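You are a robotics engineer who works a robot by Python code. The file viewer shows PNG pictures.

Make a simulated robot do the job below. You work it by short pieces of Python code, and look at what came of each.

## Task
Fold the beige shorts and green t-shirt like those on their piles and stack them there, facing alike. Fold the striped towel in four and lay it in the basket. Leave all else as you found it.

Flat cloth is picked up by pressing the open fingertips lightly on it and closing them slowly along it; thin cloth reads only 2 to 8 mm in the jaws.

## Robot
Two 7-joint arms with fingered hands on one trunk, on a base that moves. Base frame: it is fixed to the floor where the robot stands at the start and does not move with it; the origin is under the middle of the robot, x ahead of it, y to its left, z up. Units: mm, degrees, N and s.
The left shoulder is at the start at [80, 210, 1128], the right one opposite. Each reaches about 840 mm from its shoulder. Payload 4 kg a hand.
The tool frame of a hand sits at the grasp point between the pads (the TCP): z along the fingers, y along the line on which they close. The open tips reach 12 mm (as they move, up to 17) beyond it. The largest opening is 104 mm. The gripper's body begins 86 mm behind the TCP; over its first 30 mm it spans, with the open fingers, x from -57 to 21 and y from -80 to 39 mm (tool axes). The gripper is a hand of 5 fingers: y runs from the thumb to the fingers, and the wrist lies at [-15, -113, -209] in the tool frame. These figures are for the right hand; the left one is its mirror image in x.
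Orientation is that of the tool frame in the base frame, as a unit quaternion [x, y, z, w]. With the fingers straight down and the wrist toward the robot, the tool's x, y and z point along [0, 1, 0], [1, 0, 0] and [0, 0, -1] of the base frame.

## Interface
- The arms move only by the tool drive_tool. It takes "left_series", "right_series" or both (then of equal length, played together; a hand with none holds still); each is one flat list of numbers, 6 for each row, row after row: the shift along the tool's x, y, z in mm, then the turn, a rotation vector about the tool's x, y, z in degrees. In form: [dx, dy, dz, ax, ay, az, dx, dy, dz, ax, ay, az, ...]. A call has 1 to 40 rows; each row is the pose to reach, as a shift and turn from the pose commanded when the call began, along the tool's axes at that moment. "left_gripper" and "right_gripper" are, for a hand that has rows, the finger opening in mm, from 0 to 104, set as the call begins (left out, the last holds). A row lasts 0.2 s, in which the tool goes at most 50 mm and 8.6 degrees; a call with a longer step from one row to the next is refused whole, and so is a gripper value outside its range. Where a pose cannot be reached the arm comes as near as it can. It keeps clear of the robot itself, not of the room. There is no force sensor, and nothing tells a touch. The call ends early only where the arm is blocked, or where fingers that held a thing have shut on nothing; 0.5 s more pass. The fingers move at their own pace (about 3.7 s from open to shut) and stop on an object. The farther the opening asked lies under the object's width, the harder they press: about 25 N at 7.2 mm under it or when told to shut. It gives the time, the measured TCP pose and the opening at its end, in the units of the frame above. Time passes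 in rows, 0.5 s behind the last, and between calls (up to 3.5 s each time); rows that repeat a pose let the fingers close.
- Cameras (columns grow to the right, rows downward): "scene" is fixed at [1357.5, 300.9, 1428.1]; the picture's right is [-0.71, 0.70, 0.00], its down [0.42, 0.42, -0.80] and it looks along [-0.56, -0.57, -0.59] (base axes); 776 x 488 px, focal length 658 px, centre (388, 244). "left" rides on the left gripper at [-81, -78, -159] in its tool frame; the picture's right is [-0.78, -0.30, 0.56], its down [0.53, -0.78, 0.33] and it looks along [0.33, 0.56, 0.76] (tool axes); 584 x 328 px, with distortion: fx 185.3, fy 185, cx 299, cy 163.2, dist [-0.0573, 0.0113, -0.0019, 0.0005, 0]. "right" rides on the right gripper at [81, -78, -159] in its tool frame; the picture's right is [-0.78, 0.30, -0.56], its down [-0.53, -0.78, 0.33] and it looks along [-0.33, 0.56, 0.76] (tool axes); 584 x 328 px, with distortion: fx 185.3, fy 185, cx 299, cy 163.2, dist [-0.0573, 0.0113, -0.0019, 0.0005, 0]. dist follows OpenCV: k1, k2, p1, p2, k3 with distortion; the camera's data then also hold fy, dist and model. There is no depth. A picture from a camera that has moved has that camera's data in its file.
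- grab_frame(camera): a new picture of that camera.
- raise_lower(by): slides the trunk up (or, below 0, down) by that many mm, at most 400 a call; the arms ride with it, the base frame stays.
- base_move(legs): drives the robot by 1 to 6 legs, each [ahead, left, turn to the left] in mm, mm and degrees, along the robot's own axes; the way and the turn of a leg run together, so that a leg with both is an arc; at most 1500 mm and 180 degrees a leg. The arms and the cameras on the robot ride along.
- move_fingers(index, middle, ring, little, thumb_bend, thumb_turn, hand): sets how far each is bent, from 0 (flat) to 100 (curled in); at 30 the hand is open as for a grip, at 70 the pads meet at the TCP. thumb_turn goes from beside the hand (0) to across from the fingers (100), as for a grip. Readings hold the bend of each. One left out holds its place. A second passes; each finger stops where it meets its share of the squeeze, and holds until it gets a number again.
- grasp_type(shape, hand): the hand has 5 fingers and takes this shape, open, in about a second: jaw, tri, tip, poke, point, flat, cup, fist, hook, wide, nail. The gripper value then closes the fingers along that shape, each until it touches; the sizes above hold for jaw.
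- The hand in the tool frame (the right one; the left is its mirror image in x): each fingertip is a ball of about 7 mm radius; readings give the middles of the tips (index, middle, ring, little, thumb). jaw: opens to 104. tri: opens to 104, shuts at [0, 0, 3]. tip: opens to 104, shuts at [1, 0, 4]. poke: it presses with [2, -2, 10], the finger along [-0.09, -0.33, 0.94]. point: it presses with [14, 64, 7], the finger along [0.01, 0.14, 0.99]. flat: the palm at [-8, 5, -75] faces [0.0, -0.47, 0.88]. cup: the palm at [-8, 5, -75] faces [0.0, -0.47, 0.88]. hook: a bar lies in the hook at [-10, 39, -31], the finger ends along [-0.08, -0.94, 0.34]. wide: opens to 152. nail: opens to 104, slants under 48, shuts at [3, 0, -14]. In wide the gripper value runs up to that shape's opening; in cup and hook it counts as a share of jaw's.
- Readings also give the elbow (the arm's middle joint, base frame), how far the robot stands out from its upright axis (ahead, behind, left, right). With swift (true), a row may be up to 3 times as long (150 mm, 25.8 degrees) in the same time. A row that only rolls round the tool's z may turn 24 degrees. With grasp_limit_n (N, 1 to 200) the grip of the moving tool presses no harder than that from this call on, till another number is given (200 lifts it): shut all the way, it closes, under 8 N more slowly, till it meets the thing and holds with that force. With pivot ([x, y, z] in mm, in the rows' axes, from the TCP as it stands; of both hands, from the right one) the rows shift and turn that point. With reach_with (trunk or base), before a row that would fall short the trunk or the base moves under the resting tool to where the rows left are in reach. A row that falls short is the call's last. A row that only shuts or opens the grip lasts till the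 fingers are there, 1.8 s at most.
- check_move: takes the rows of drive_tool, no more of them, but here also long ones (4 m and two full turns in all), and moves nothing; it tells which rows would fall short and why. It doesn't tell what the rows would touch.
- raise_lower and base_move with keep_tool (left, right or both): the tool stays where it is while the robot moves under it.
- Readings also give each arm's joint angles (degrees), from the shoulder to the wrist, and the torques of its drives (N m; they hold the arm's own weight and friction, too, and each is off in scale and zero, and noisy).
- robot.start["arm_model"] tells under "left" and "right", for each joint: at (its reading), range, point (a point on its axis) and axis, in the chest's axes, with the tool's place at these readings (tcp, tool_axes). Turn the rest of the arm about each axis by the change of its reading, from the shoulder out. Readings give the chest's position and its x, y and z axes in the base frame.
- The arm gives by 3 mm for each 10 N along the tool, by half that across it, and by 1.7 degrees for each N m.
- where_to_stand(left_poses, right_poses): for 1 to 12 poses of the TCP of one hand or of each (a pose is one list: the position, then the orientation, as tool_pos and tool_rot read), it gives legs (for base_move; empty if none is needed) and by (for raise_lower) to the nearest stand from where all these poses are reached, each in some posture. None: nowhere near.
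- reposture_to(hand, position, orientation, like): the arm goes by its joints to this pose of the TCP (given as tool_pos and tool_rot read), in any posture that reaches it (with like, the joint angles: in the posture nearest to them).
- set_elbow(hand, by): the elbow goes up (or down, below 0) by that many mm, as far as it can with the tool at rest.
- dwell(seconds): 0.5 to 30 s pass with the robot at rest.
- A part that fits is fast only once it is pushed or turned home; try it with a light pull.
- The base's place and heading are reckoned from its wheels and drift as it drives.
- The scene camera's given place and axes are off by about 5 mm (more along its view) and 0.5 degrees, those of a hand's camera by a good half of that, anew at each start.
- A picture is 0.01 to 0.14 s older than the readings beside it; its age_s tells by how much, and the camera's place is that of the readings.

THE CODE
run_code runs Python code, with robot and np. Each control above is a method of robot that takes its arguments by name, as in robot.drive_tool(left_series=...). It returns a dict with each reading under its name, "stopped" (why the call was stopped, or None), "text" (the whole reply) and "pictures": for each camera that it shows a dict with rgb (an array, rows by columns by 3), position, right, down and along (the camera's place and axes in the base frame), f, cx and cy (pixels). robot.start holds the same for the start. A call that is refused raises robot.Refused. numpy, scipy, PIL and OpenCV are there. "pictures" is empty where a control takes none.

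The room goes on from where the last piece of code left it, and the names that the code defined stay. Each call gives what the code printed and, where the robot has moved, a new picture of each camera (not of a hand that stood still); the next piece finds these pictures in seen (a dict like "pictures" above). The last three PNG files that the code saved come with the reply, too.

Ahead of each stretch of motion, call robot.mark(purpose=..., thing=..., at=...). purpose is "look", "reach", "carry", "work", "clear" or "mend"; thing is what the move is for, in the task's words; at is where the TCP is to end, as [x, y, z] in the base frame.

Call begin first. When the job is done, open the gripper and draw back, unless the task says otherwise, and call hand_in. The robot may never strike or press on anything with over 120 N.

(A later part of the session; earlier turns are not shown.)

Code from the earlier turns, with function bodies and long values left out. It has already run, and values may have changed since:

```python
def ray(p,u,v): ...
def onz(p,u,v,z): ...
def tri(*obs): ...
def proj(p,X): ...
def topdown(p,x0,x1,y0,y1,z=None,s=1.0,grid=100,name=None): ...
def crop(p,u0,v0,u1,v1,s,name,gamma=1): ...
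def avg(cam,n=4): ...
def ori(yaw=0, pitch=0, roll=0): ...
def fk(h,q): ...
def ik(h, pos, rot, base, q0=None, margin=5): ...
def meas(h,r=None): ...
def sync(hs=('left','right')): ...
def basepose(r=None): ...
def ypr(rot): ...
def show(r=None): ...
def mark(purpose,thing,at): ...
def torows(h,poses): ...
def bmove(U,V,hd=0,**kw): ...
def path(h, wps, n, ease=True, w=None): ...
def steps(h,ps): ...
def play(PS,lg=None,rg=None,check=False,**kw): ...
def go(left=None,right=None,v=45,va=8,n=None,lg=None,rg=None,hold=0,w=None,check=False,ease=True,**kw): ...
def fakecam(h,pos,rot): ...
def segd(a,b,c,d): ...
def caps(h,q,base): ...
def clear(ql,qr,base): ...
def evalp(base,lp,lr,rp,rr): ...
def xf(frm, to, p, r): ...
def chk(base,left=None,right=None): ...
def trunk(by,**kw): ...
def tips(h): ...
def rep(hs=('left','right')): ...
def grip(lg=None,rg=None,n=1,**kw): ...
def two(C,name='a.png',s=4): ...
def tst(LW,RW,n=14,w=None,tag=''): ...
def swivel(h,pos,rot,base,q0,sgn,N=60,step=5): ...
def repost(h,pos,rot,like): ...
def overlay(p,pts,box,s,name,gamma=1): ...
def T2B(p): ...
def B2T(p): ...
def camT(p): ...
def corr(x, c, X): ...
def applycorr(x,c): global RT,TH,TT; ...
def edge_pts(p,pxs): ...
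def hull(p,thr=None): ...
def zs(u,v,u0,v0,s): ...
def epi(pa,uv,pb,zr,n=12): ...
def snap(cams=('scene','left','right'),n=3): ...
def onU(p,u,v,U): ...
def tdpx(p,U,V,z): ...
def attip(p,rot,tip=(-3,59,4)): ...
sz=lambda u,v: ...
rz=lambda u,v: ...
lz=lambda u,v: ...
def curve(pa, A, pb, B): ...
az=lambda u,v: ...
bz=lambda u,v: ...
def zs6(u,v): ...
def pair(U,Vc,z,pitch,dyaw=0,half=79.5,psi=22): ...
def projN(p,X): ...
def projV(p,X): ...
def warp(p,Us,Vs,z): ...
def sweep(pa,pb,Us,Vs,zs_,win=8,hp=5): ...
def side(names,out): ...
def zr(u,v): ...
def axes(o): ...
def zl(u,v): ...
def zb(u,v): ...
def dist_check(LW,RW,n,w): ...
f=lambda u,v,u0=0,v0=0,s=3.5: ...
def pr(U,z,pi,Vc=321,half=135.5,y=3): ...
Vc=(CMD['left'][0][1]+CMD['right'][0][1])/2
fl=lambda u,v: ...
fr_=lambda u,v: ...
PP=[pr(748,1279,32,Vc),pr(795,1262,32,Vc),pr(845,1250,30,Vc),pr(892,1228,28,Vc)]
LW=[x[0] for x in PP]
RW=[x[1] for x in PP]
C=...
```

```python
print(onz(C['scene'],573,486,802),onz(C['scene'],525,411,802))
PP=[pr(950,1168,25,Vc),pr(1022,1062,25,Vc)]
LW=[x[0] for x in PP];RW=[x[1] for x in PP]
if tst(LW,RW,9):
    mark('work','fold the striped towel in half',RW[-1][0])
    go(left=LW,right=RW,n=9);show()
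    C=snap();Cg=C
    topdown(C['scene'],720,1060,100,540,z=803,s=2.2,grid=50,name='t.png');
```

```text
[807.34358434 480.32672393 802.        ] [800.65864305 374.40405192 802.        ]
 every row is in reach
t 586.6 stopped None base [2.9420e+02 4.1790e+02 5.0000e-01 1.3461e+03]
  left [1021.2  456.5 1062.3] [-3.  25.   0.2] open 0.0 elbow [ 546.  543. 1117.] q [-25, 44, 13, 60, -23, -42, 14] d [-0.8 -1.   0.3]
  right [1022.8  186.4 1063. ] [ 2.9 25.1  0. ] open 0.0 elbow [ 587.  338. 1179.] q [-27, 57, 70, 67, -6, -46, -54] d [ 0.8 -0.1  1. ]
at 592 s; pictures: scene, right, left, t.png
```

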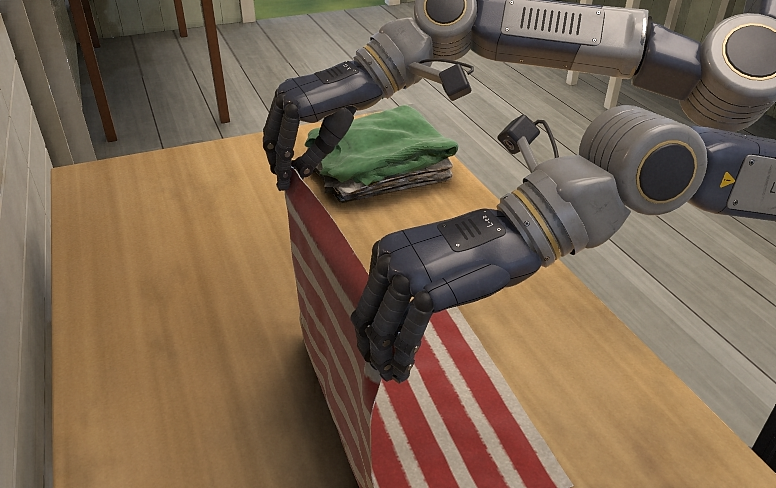

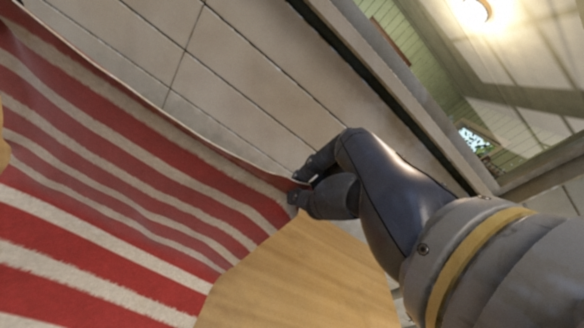

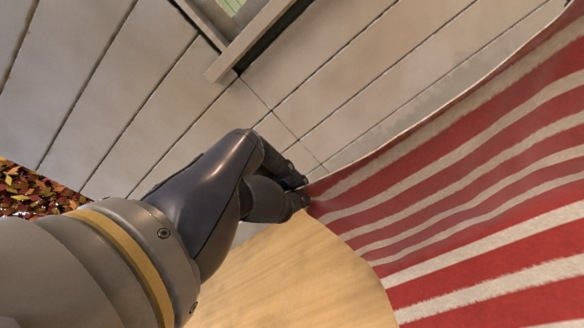

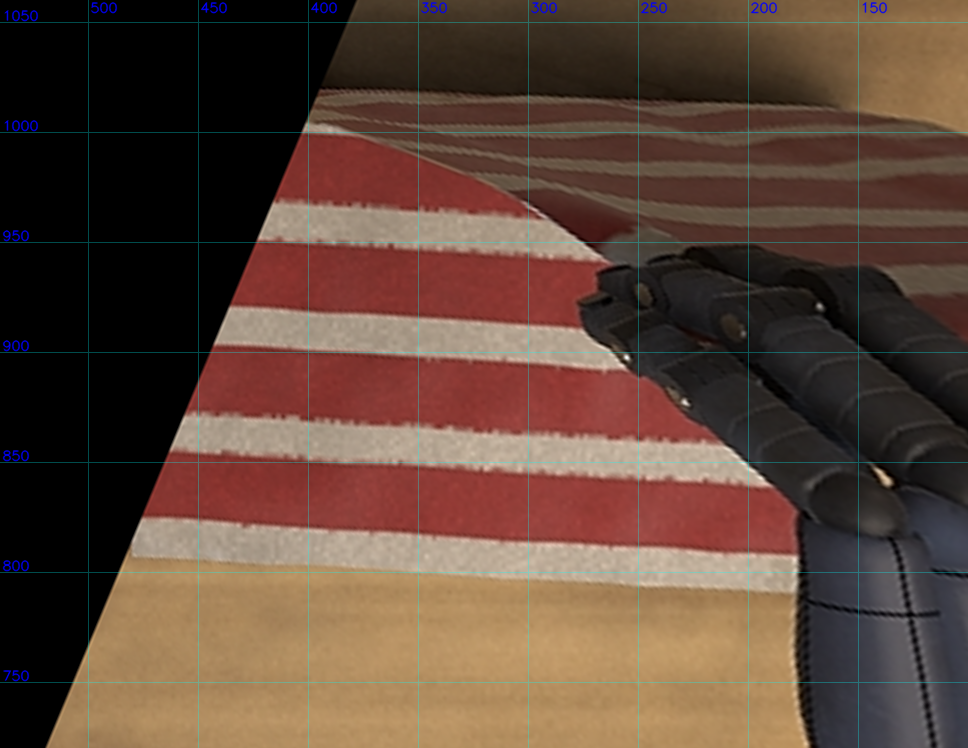

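```python
def pr2(U,z,pi,Vc,dy=0,half=135.5,y=3):
    l,r=pair(U,Vc,z,pi,dy,half,y);return l,r
PP=[pr2(955,975,28,321,-2),pr2(862,872,30,323,-3)]
LW=[x[0] for x in PP];RW=[x[1] for x in PP]
fin=pr2(815,815,35,324,-3)
if tst(LW+[fin[0]],RW+[fin[1]],14):
    mark('work','fold the striped towel in half',RW[-1][0])
    go(left=LW,right=RW,n=11);show()
    C=snap();Ch=C
    topdown(C['left'],740,1080,120,540,z=803,s=2,grid=50,name='l.png');topdown(C['right'],740,1080,120,540,z=803,s=2,grid=50,name='r.png');side(['l.png','r.png'],'a.png')
```

```text
every row is in reach
t 600.0 stopped None base [2.9420e+02 4.1790e+02 5.0000e-01 1.3465e+03]
  left [868.8 456.9 871.7] [-6.1 30.  -0.1] open 0.0 elbow [ 391.  601. 1048.] q [-43, 10, 22, 67, -58, -17, 60] d [-0.3 -1.4 -0.3]
  right [856.6 186.9 872.3] [ 0.2 30.1 -0. ] open 0.0 elbow [ 369.  260. 1050.] q [-72, 9, 92, 76, 50, -18, -65] d [ 1.7 -0.8  0.3]
at 600 s; pictures: scene, right, left, l.png, r.png, a.png
```

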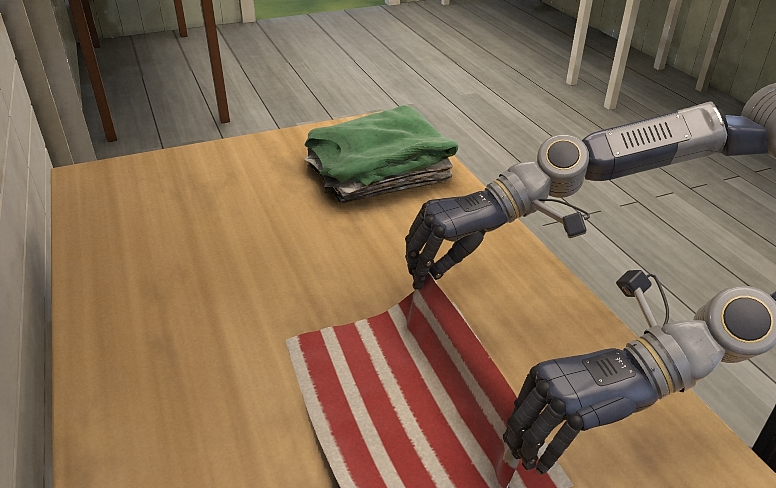

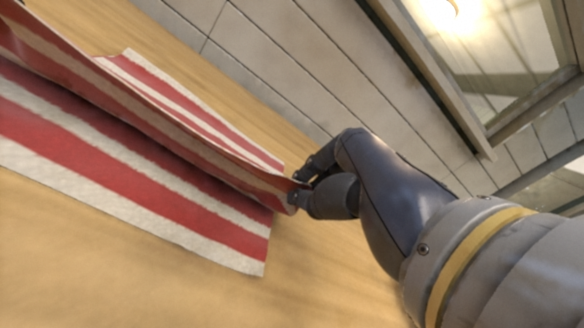

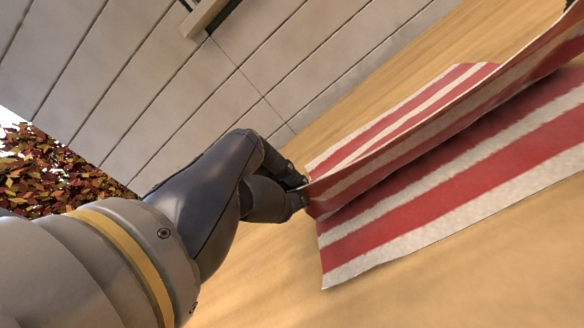

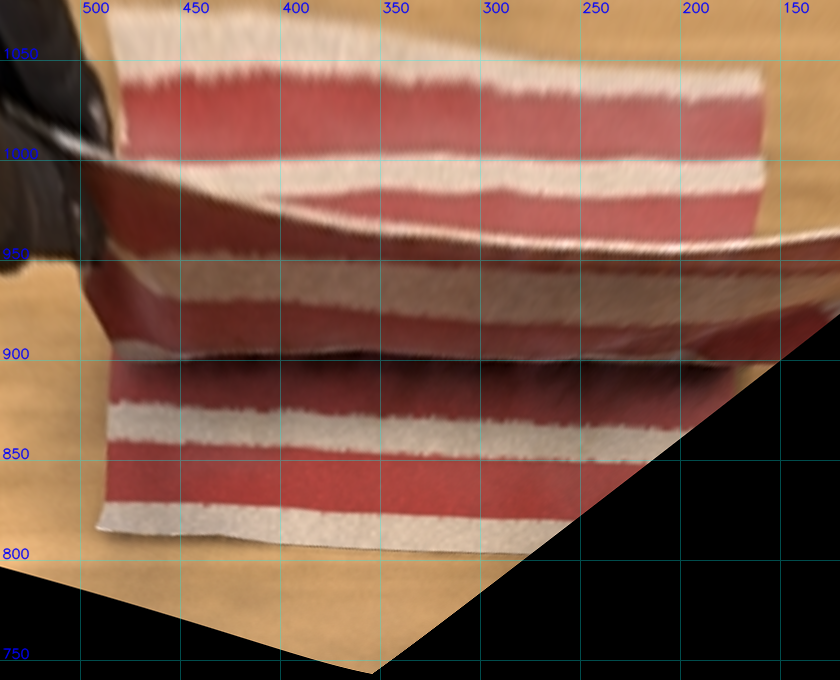

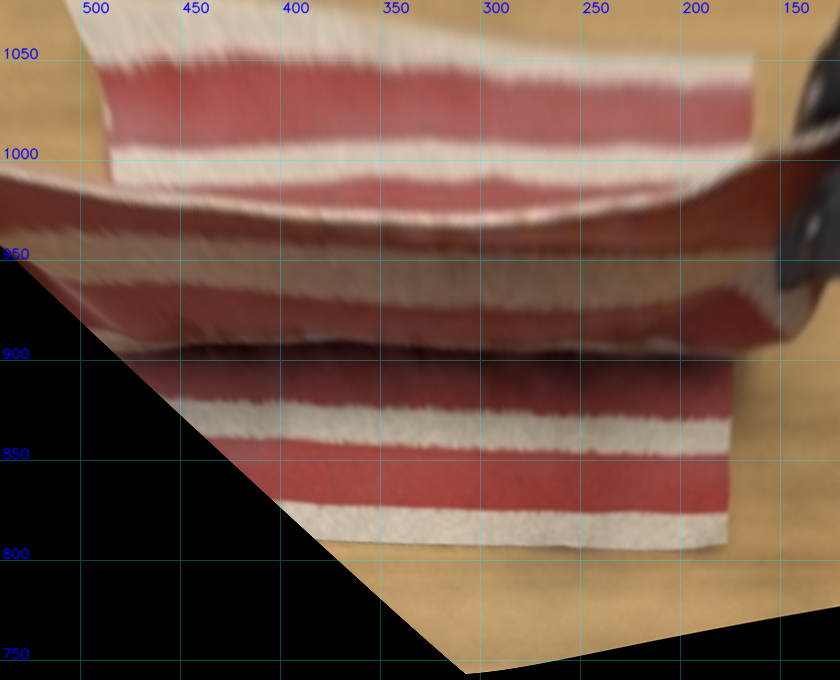

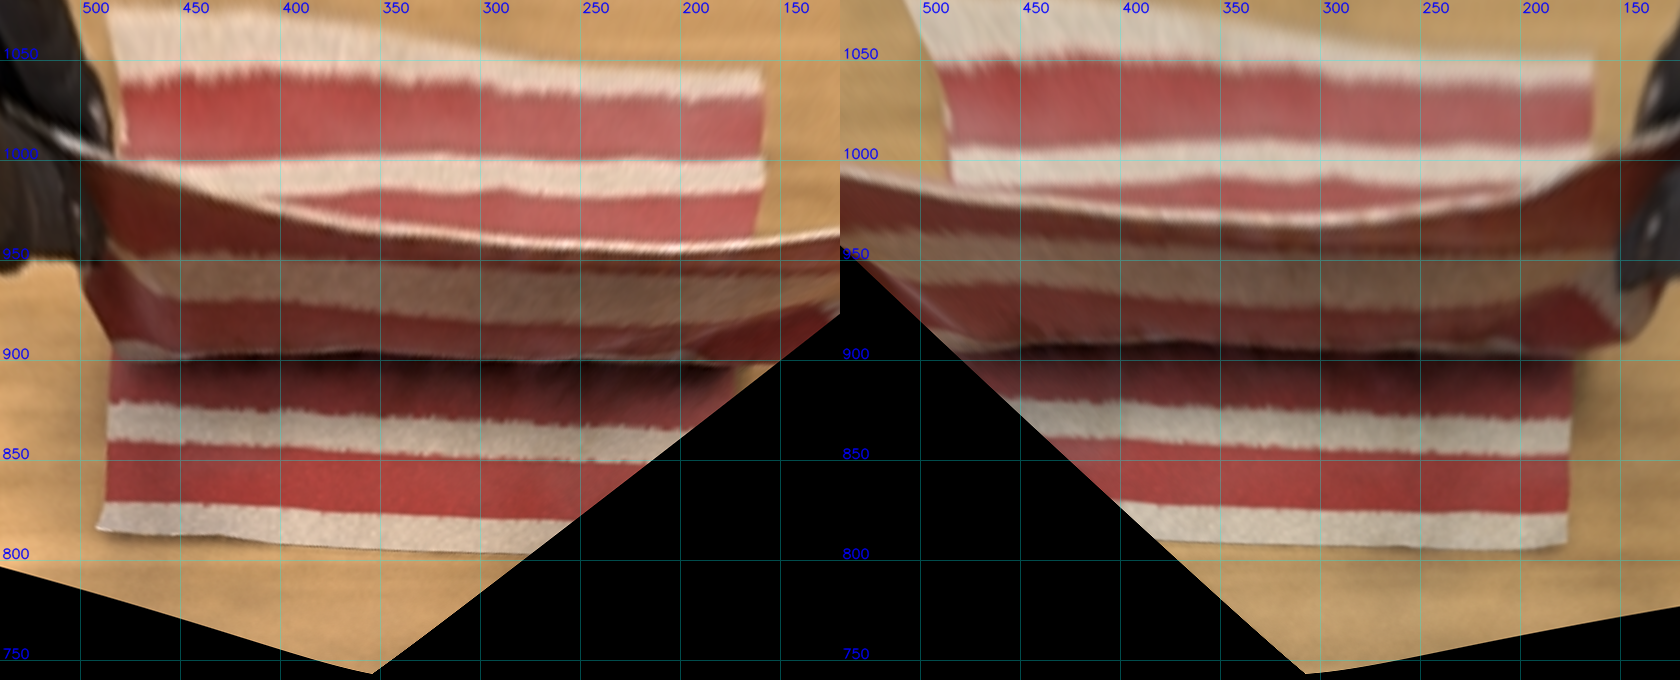

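```python
PP=[pr2(840,842,34,329,-2.3),pr2(827,819,36,332,-2)]
LW=[x[0] for x in PP];RW=[x[1] for x in PP]
if tst(LW,RW,6):
    mark('work','fold the striped towel in half',RW[-1][0])
    go(left=LW,right=RW,n=6);show()
    C=snap();Ci=C
    topdown(C['left'],740,1080,120,540,z=806,s=2,grid=50,name='l.png');topdown(C['right'],740,1080,120,540,z=806,s=2,grid=50,name='r.png');side(['l.png','r.png'],'a.png');two(C,'b.png');topdown(C['scene'],740,1080,120,540,z=806,s=2,grid=50,name='s.png')
```

```text
every row is in reach
t 602.0 stopped None base [2.9420e+02 4.1790e+02 5.0000e-01 1.3465e+03]
  left [831.6 466.7 819.2] [-5.2 35.9  0.2] open 0.0 elbow [ 371.  620. 1046.] q [-44, 5, 18, 58, -117, -22, 123] d [-0.1 -0.7  0.2]
  right [824.1 196.  819.1] [ 0.9 36.   0.2] open 0.0 elbow [ 362.  287. 1056.] q [-85, 13, 115, 65, 102, -26, -125] d [ 1.9 -0.6  0.1]
at 603 s; pictures: scene, right, left, a.png, b.png, s.png
```

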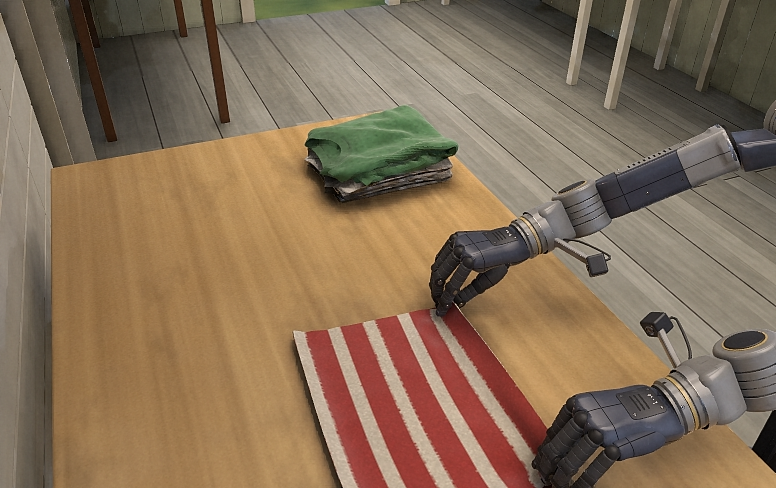

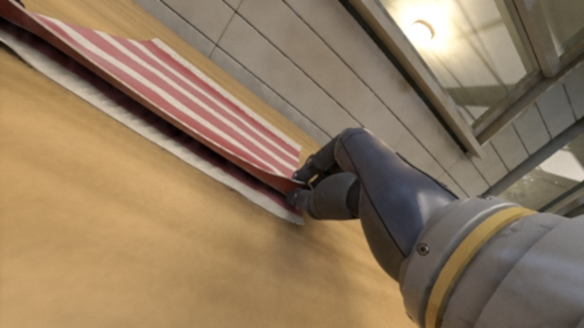

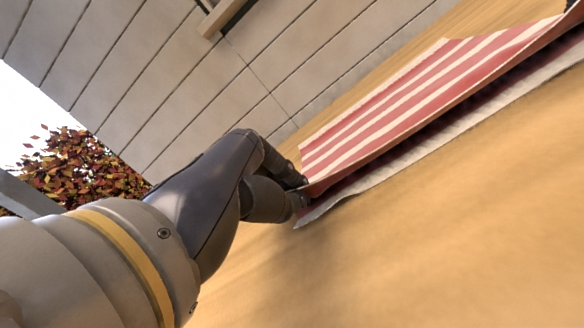

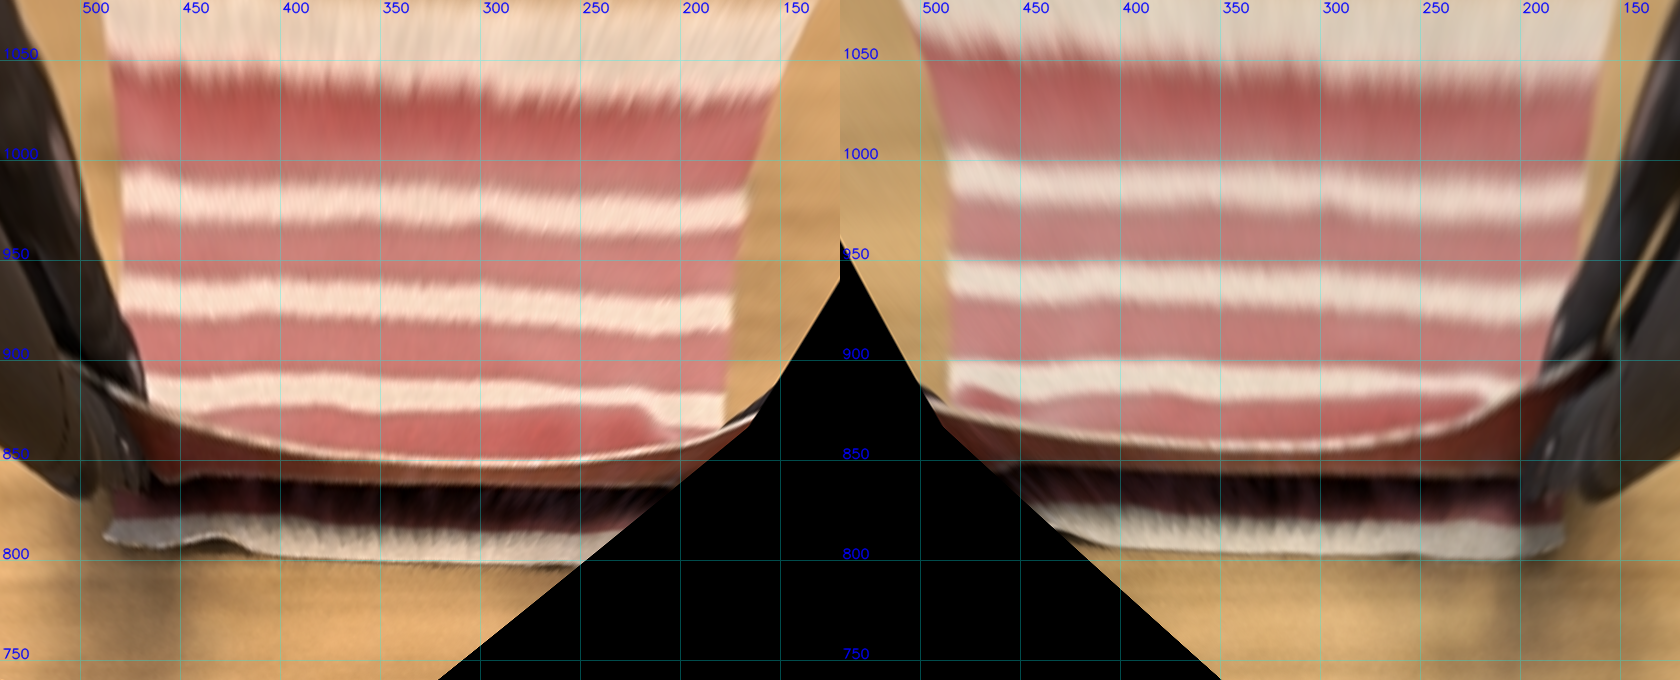

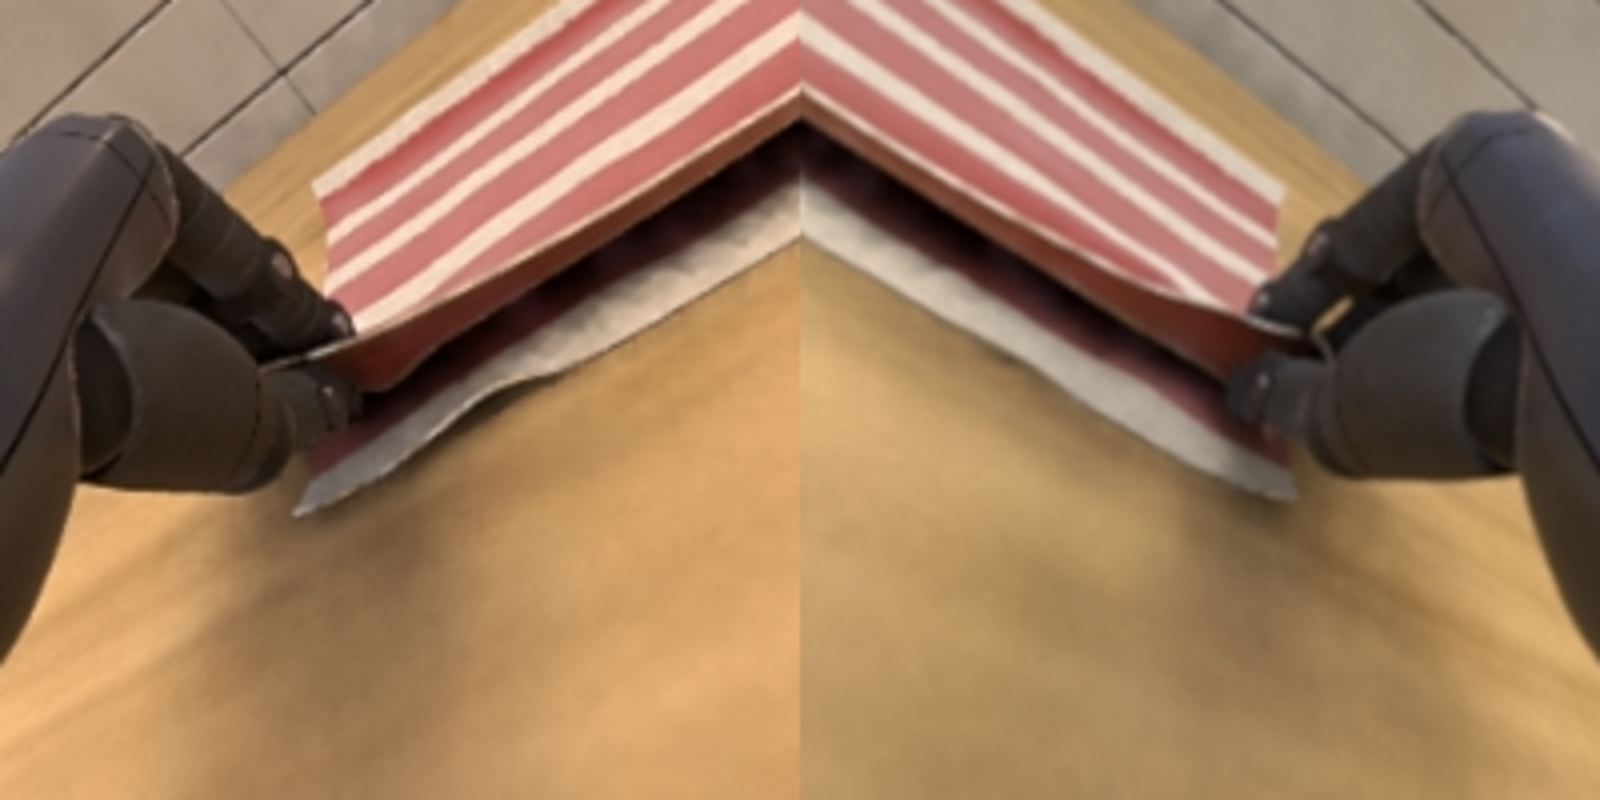

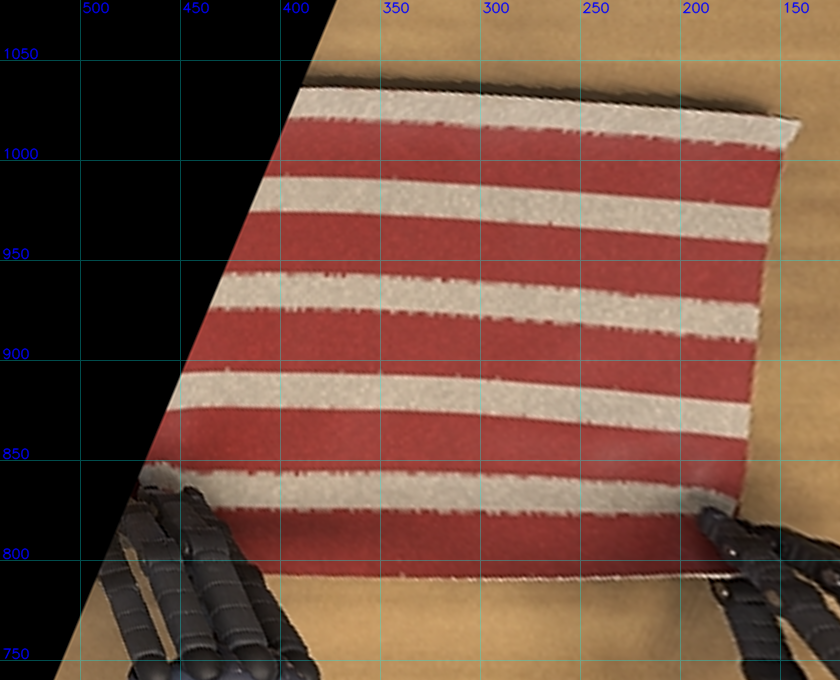

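```python
PP=[pr2(826,823,36,332,-2),pr2(800,828,33,332,-2),pr2(775,865,22,332,-2)]
LW=[x[0] for x in PP];RW=[x[1] for x in PP]
if tst(LW,RW,8):
    mark('clear','striped towel',RW[-1][0])
    go(left=LW[:1],right=RW[:1],n=2,hold=1,lg=18,rg=18)
    go(left=LW[1:],right=RW[1:],n=6);show()
    C=snap();Cj=C
    topdown(C['left'],740,1080,120,540,z=805,s=2,grid=50,name='l.png');topdown(C['right'],740,1080,120,540,z=805,s=2,grid=50,name='r.png');side(['l.png','r.png'],'a.png');topdown(C['scene'],740,1080,120,540,z=805,s=2,grid=50,name='s.png')
```

```text
every row is in reach
t 606.1 stopped None base [2.9420e+02 4.1790e+02 5.0000e-01 1.3464e+03]
  left [779.8 467.  865.3] [-4.9 22.2  0.1] open 16.0 elbow [ 341.  653. 1048.] q [-48, -4, 16, 84, -45, -32, 56] d [ 0.  -0.4  0.3]
  right [771.5 196.3 865.3] [ 1.2 22.2 -0.3] open 20.4 elbow [ 372.  375. 1096.] q [-85, 31, 130, 91, 40, -40, -83] d [ 1.2 -0.3  0.3]
at 606 s; pictures: scene, right, left, r.png, a.png, s.png
```

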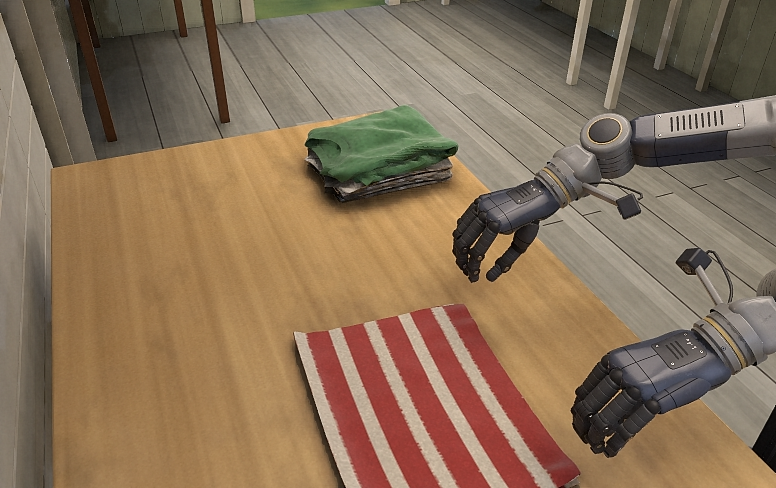

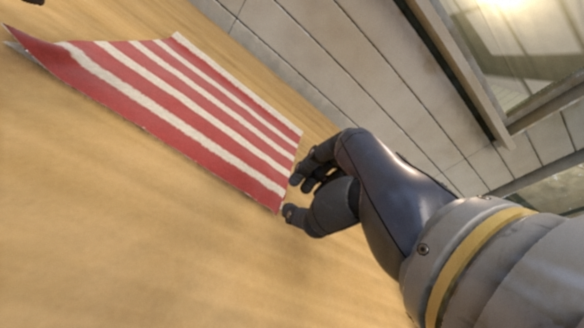

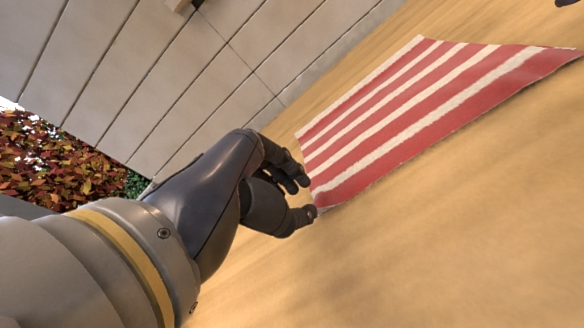

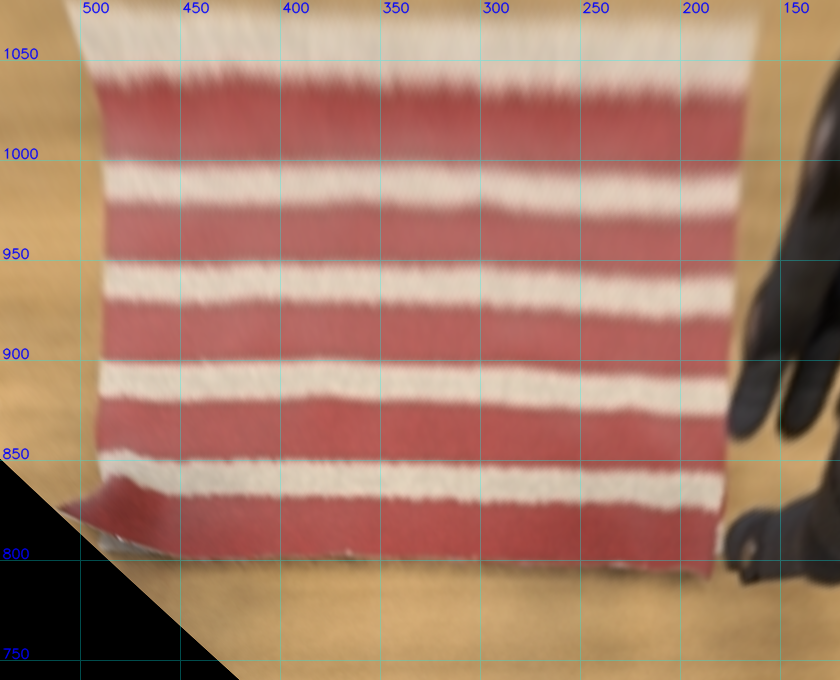

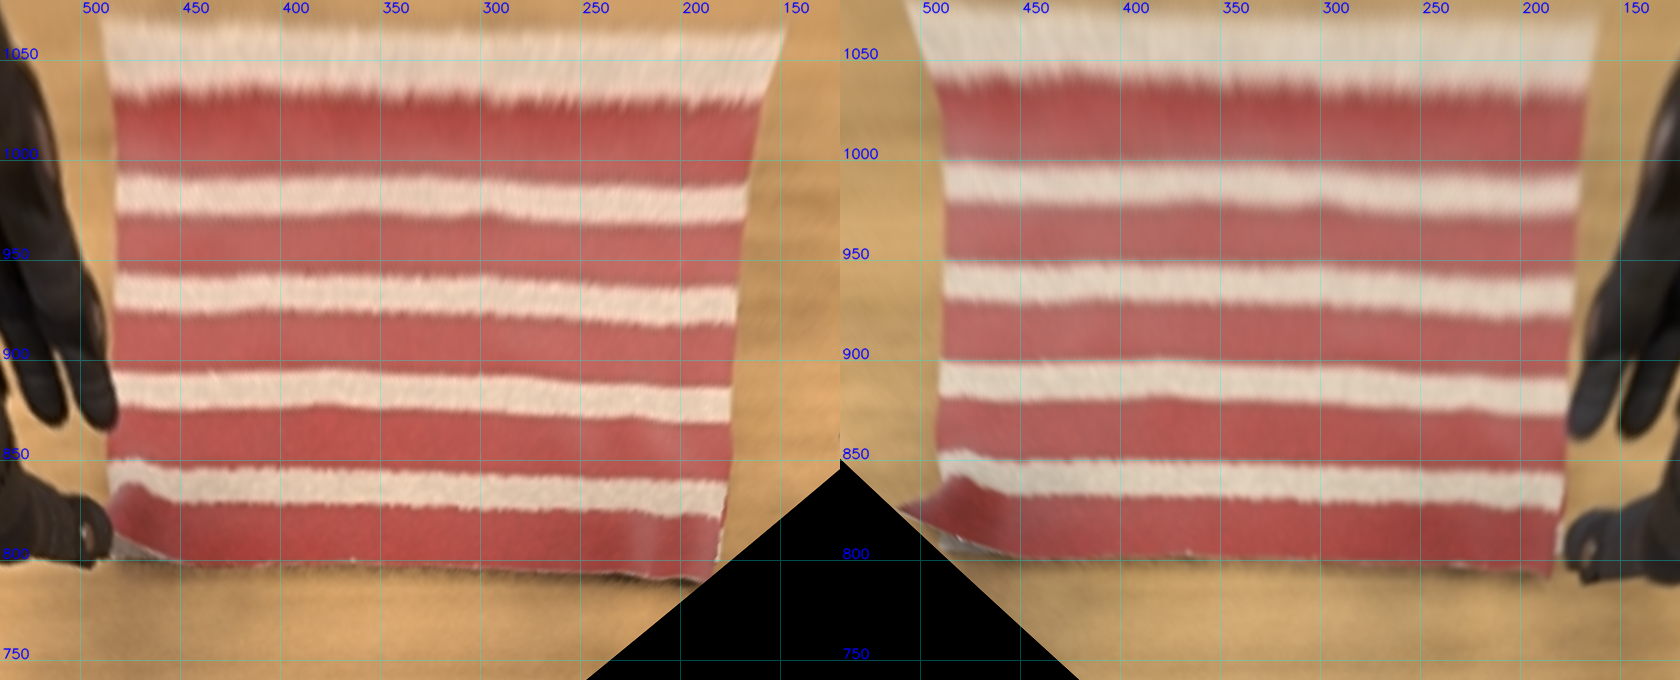

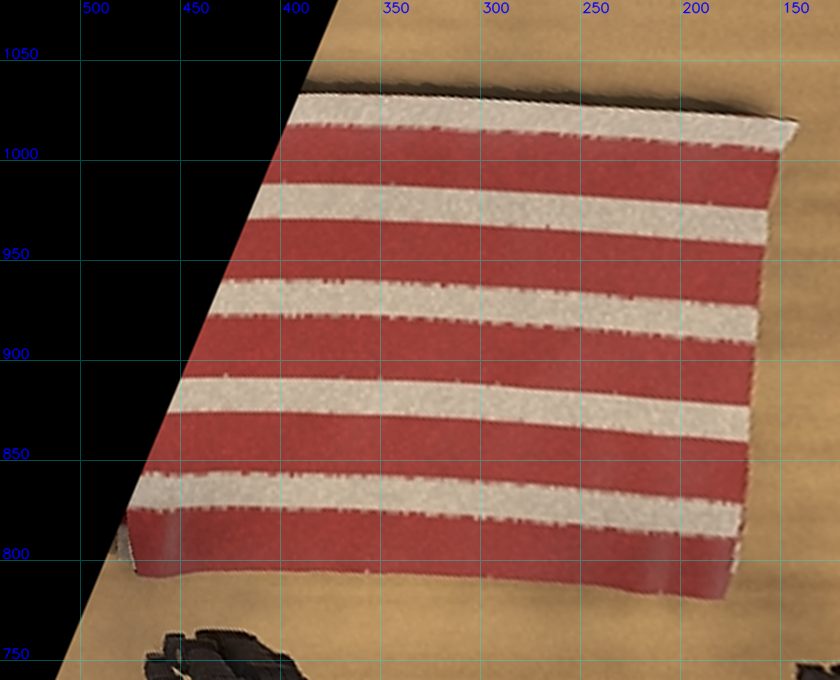

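```python
qL=[0,30,-30,85,20,-70,-40];qR=[0,30,30,85,-20,-70,40]
for cz in(1200,1260):
  for bU in(380,420):
    print('chest',cz,'base',bU)
    for h,U,V,y,q0 in(('left',840,333,-92,qL),('left',990,327,-92,qL),('right',840,333,88,qR),('right',990,327,88,qR)):
        out=[]
        for z_ in(811,960):
            s,e,el=ik(h,(U,V,z_),ori(y,0,0),(bU,330,0,cz),q0);out.append((s.round().astype(int).tolist(),round(e,1),el.round().astype(int).tolist()))
        print(' ',h,U,out)
```

```text
chest 1200 base 380
  left 840 [([7, 31, -31, 75, 50, -88, -65], 0.0, [597, 567, 936]), ([6, 46, -29, 85, 59, -103, -48], 0.0, [661, 572, 982])]
  left 990 [([-9, 64, -10, 16, 47, -76, -89], 0.0, [717, 503, 1054]), ([-6, 70, -13, 34, 49, -94, -72], 0.0, [731, 514, 1080])]
  right 840 [([-18, 28, 6, 77, 33, -93, -70], 0.0, [572, 159, 925]), ([-10, 42, -6, 87, 43, -110, -51], 0.0, [642, 149, 965])]
  right 990 [([-16, 62, 29, 23, 12, -80, -89], 0.0, [702, 197, 1044]), ([-16, 68, 19, 39, 19, -99, -76], 0.0, [717, 201, 1072])]
chest 1200 base 420
  left 840 [([7, 24, -29, 85, 46, -91, -64], 0.0, [600, 561, 919]), ([8, 42, -31, 95, 59, -105, -43], 0.0, [681, 576, 965])]
  left 990 [([-5, 52, -17, 39, 50, -82, -79], 0.0, [721, 526, 1001]), ([-4, 61, -16, 52, 51, -98, -65], 0.0, [752, 528, 1041])]
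  right 840 [([-16, 21, 0, 87, 35, -93, -66], 0.0, [581, 143, 912]), ([-5, 38, -15, 97, 47, -110, -44], 0.0, [665, 128, 951])]
  right 990 [([-17, 50, 18, 43, 23, -87, -83], 0.0, [703, 190, 992]), ([-16, 59, 13, 55, 26, -105, -70], 0.0, [735, 193, 1031])]
chest 1260 base 380
  left 840 [([4, 28, -28, 67, 48, -81, -73], 0.0, [582, 558, 988]), ([6, 39, -28, 83, 53, -98, -55], 0.0, [630, 566, 1016])]
  left 990 [([-10, 63, -8, 7, 47, -67, -96], 9.1, [712, 497, 1107]), ([-7, 66, -14, 31, 49, -88, -77], 0.0, [722, 513, 1120])]
  right 840 [([-18, 25, 6, 69, 33, -84, -76], 0.0, [560, 155, 980]), ([-16, 35, 3, 85, 35, -105, -60], 0.0, [607, 163, 1003])]
  right 990 [([-12, 64, 40, 7, 2, -67, -96], 3.7, [711, 188, 1113]), ([-16, 64, 21, 35, 18, -92, -81], 0.0, [706, 199, 1112])]
chest 1260 base 420
  left 840 [([6, 20, -28, 77, 44, -83, -71], 0.0, [584, 557, 973]), ([17, 37, -44, 93, 59, -95, -48], 0.0, [655, 602, 1013])]
  left 990 [([-7, 52, -14, 27, 49, -74, -88], 0.0, [721, 515, 1061]), ([-4, 56, -18, 49, 51, -92, -70], 0.0, [737, 530, 1079])]
  right 840 [([-16, 17, 0, 79, 35, -84, -72], 0.0, [566, 139, 968]), ([-15, 29, -1, 94, 37, -106, -56], 0.0, [621, 152, 988])]
  right 990 [([-17, 50, 22, 32, 21, -78, -90], 0.0, [703, 190, 1053]), ([-17, 54, 14, 52, 25, -98, -75], 0.0, [718, 190, 1069])]
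at 606 s; pictures: none, as the robot has not moved
```

```python
b=basepose();B1=(420,330,0.5,b[3]-100)
TL=xf(B1,b,(842,333,872),ori(-92,0,0));TR=xf(B1,b,(990,327,872),ori(88,0,0));print(TL[0],TR[0])
sR,e,el=ik('right',TR[0],TR[1],b,[-17,50,20,45,22,-90,-80]);print(sR.round(),e,el.round())
if tst([TL],None,13):
    mark('reach','centre line of the halved striped towel',TL[0])
    go(left=[TL],lg=42);show()
    mark('reach','centre line of the halved striped towel',TR[0])
    repost('right',TR[0],TR[1],sR);show()
```

```text
[716.15339401 420.53716768 972.        ] [864.14810166 414.40801561 972.        ]
[-17.  50.  18.  46.  23. -89. -82.] 3.3132946851375795e-05 [ 578.  280. 1139.]
 every row is in reach
t 609.3 stopped None base [2.9420e+02 4.1790e+02 5.0000e-01 1.3461e+03]
  left [716.1 420.2 972.2] [-92.3  -0.    0.2] open 38.9 elbow [ 455.  550. 1069.] q [-38, 26, 32, 87, 24, -103, -77] d [-0.1 -0.3  0.2]
  right [771.7 195.9 865. ] [ 1.2 22.2 -0.3] open 20.4 elbow [ 372.  375. 1096.] q [-85, 31, 130, 91, 40, -40, -83] d [ 1.5 -0.6  0. ]
t 613.0 stopped None base [2.9420e+02 4.1790e+02 5.0000e-01 1.3453e+03]
  left [716.  419.8 972.2] [-92.1  -0.    0.1] open 38.9 elbow [ 454.  550. 1067.] q [-39, 26, 32, 87, 24, -103, -77] d [-0.2 -0.7  0.2]
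  right [864.7 413.7 972.1] [87.9 -0.   0. ] open 20.4 elbow [ 576.  279. 1135.] q [-17, 49, 17, 48, 24, -90, -81] d [0. 0. 0.]
at 613 s; pictures: scene, right, left
```

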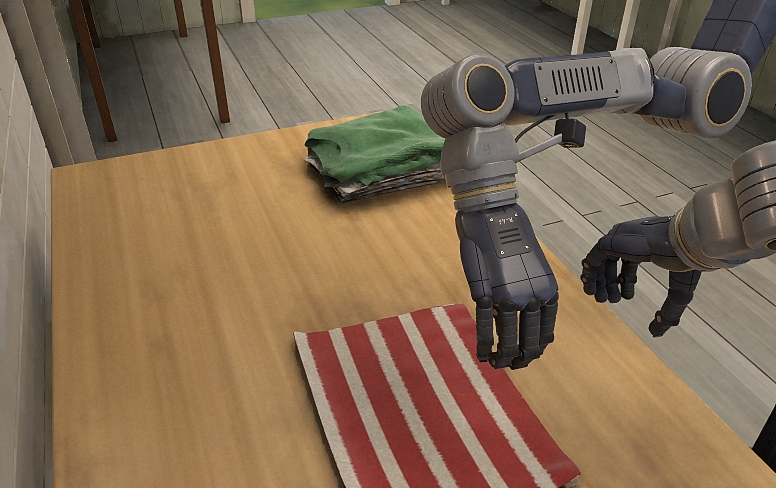

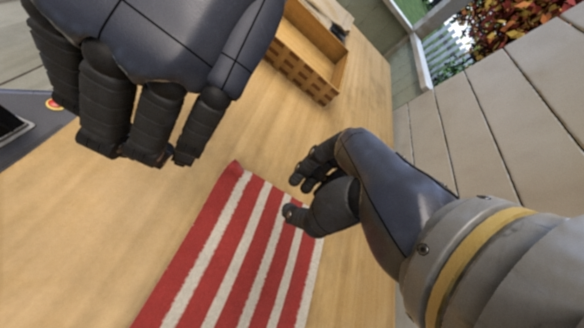

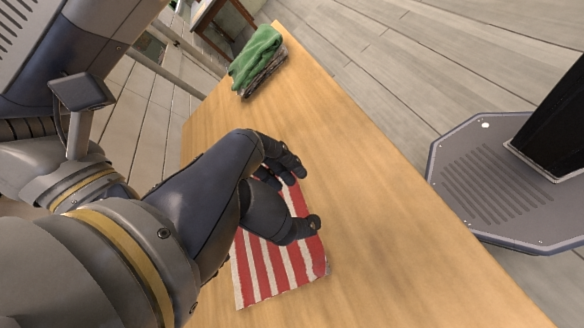

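```python
mark('reach','centre line of the halved striped towel',(990,327,872))
bmove(420,330,0.5);trunk(-100);show()
C=snap();Ck=C
topdown(C['left'],740,1080,120,540,z=805,s=2,grid=50,name='l.png');topdown(C['right'],740,1080,120,540,z=805,s=2,grid=50,name='r.png');side(['l.png','r.png'],'a.png');topdown(C['scene'],740,1080,120,540,z=805,s=2,grid=50,name='s.png')
```

```text
t 616.8 stopped None base [4.1830e+02 3.3090e+02 5.0000e-01 1.2455e+03]
  left [842.5 333.8 873.5] [-92.1  -0.    0.2] open 38.9 elbow [581. 462. 968.] q [-39, 26, 32, 87, 24, -104, -77] d [0. 0. 0.]
  right [991.2 327.6 873.5] [88.   0.1  0. ] open 20.4 elbow [ 703.  193. 1035.] q [-17, 49, 18, 48, 24, -90, -81] d [0. 0. 0.]
at 617 s; pictures: scene, right, left, r.png, a.png, s.png
```

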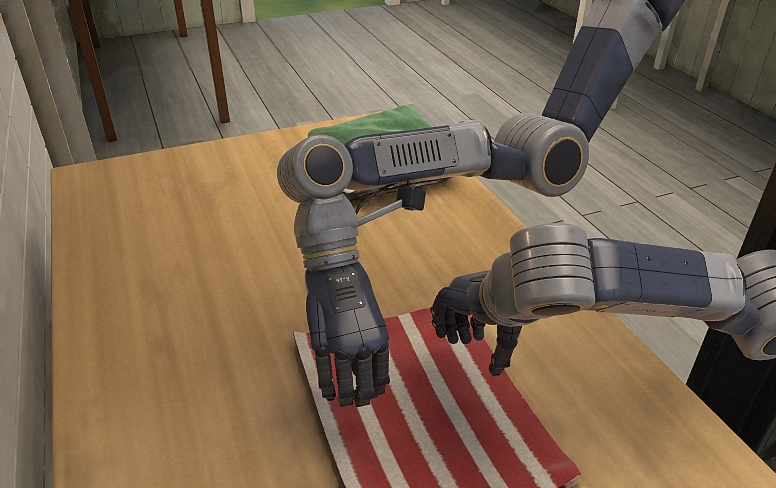

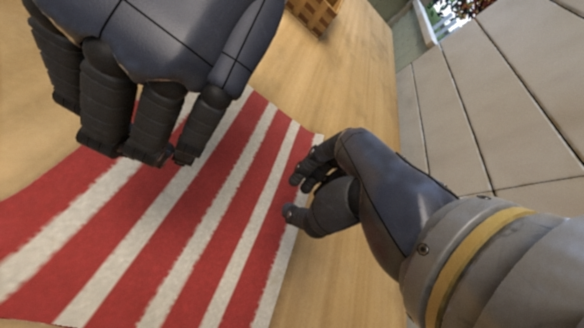

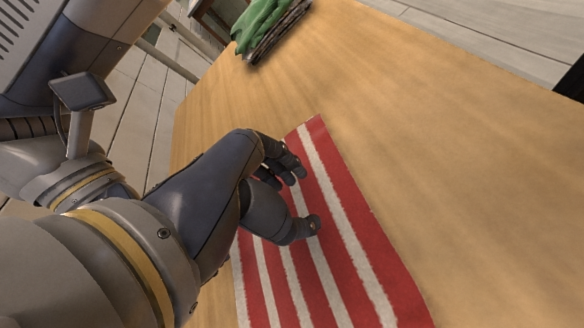

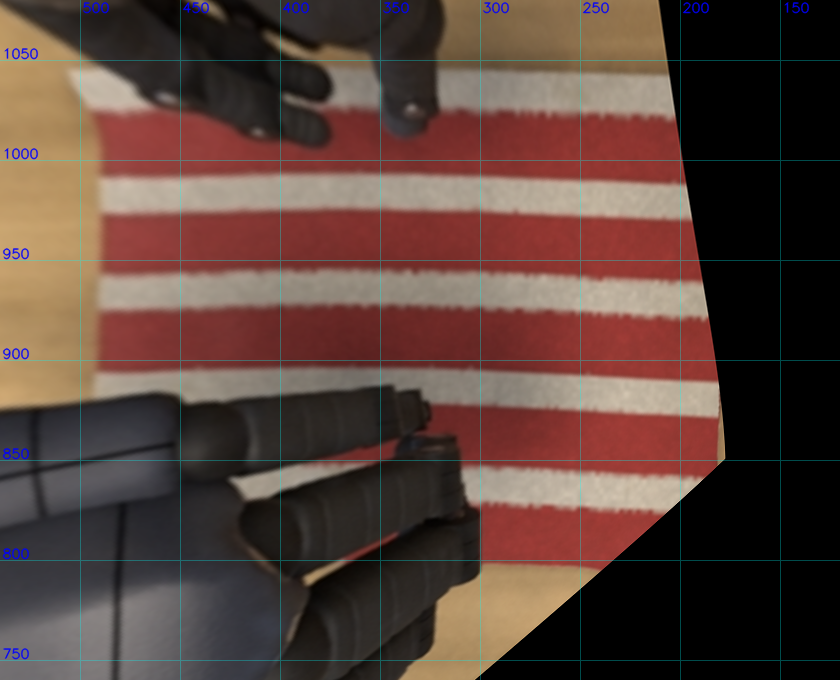

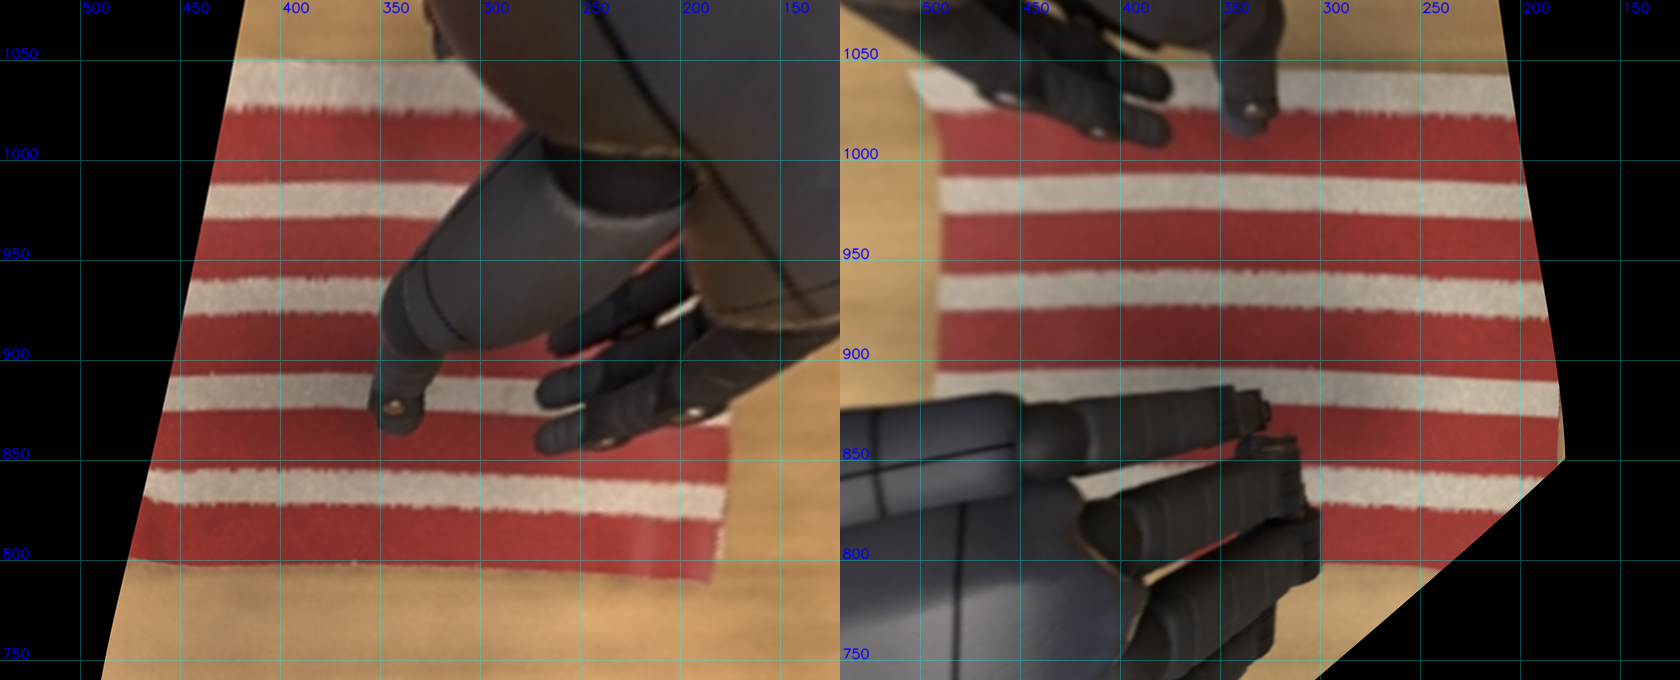

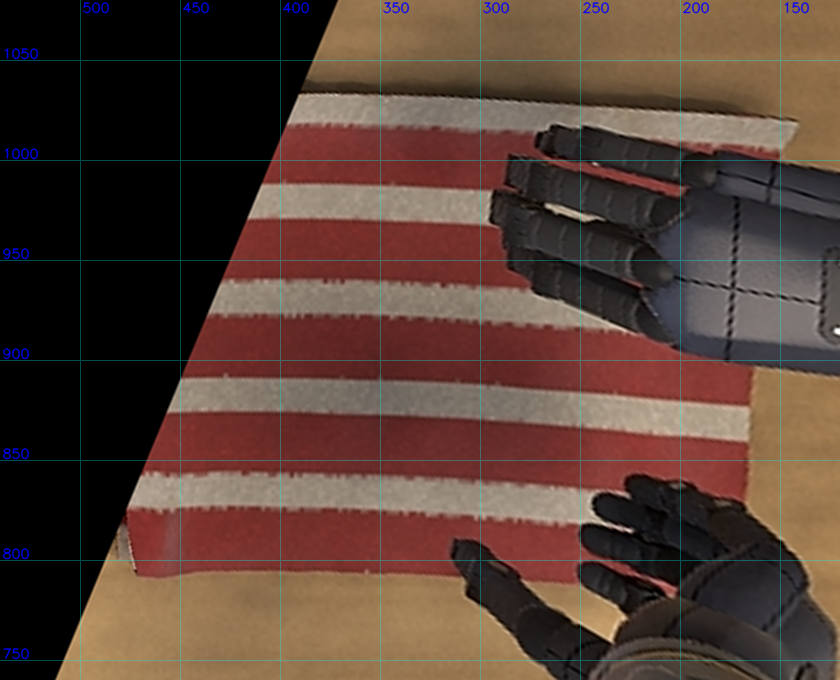

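```python
LW=[((838,334,811),ori(-92,0,0))];RW=[((988,328,811),ori(88,0,0))]
if tst(LW,RW,7):
    mark('reach','centre line of the halved striped towel',RW[0][0])
    go(left=LW,right=RW,n=7,lg=44,rg=44);show()
    print(tips('left').round(1),tips('right').round(1))
    C=snap();Cl=C;two(C,'a.png')
```

```text
every row is in reach
t 618.6 stopped None base [4.1830e+02 3.3090e+02 5.0000e-01 1.2457e+03]
  left [838.  333.  813.5] [-92.1   0.4   0.3] open 42.0 elbow [562. 476. 960.] q [-39, 21, 32, 81, 26, -94, -82] d [ 0.  -1.   2.5]
  right [988.4 329.  813.9] [87.9  0.4 -0.2] open 44.2 elbow [ 698.  187. 1028.] q [-16, 47, 18, 39, 25, -81, -87] d [0.4 1.  2.9]
[[831.7 304.7 810. ]
 [848.5 304.8 809.3]
 [864.  303.2 814. ]
 [879.4 300.6 826.2]
 [838.8 362.4 809.9]] [[ 982.8  358.   809.9]
 [1000.9  357.1  811.5]
 [1016.9  358.3  814.9]
 [1033.   358.2  826.4]
 [ 987.6  298.2  810.8]]
at 619 s; pictures: scene, right, left, a.png
```

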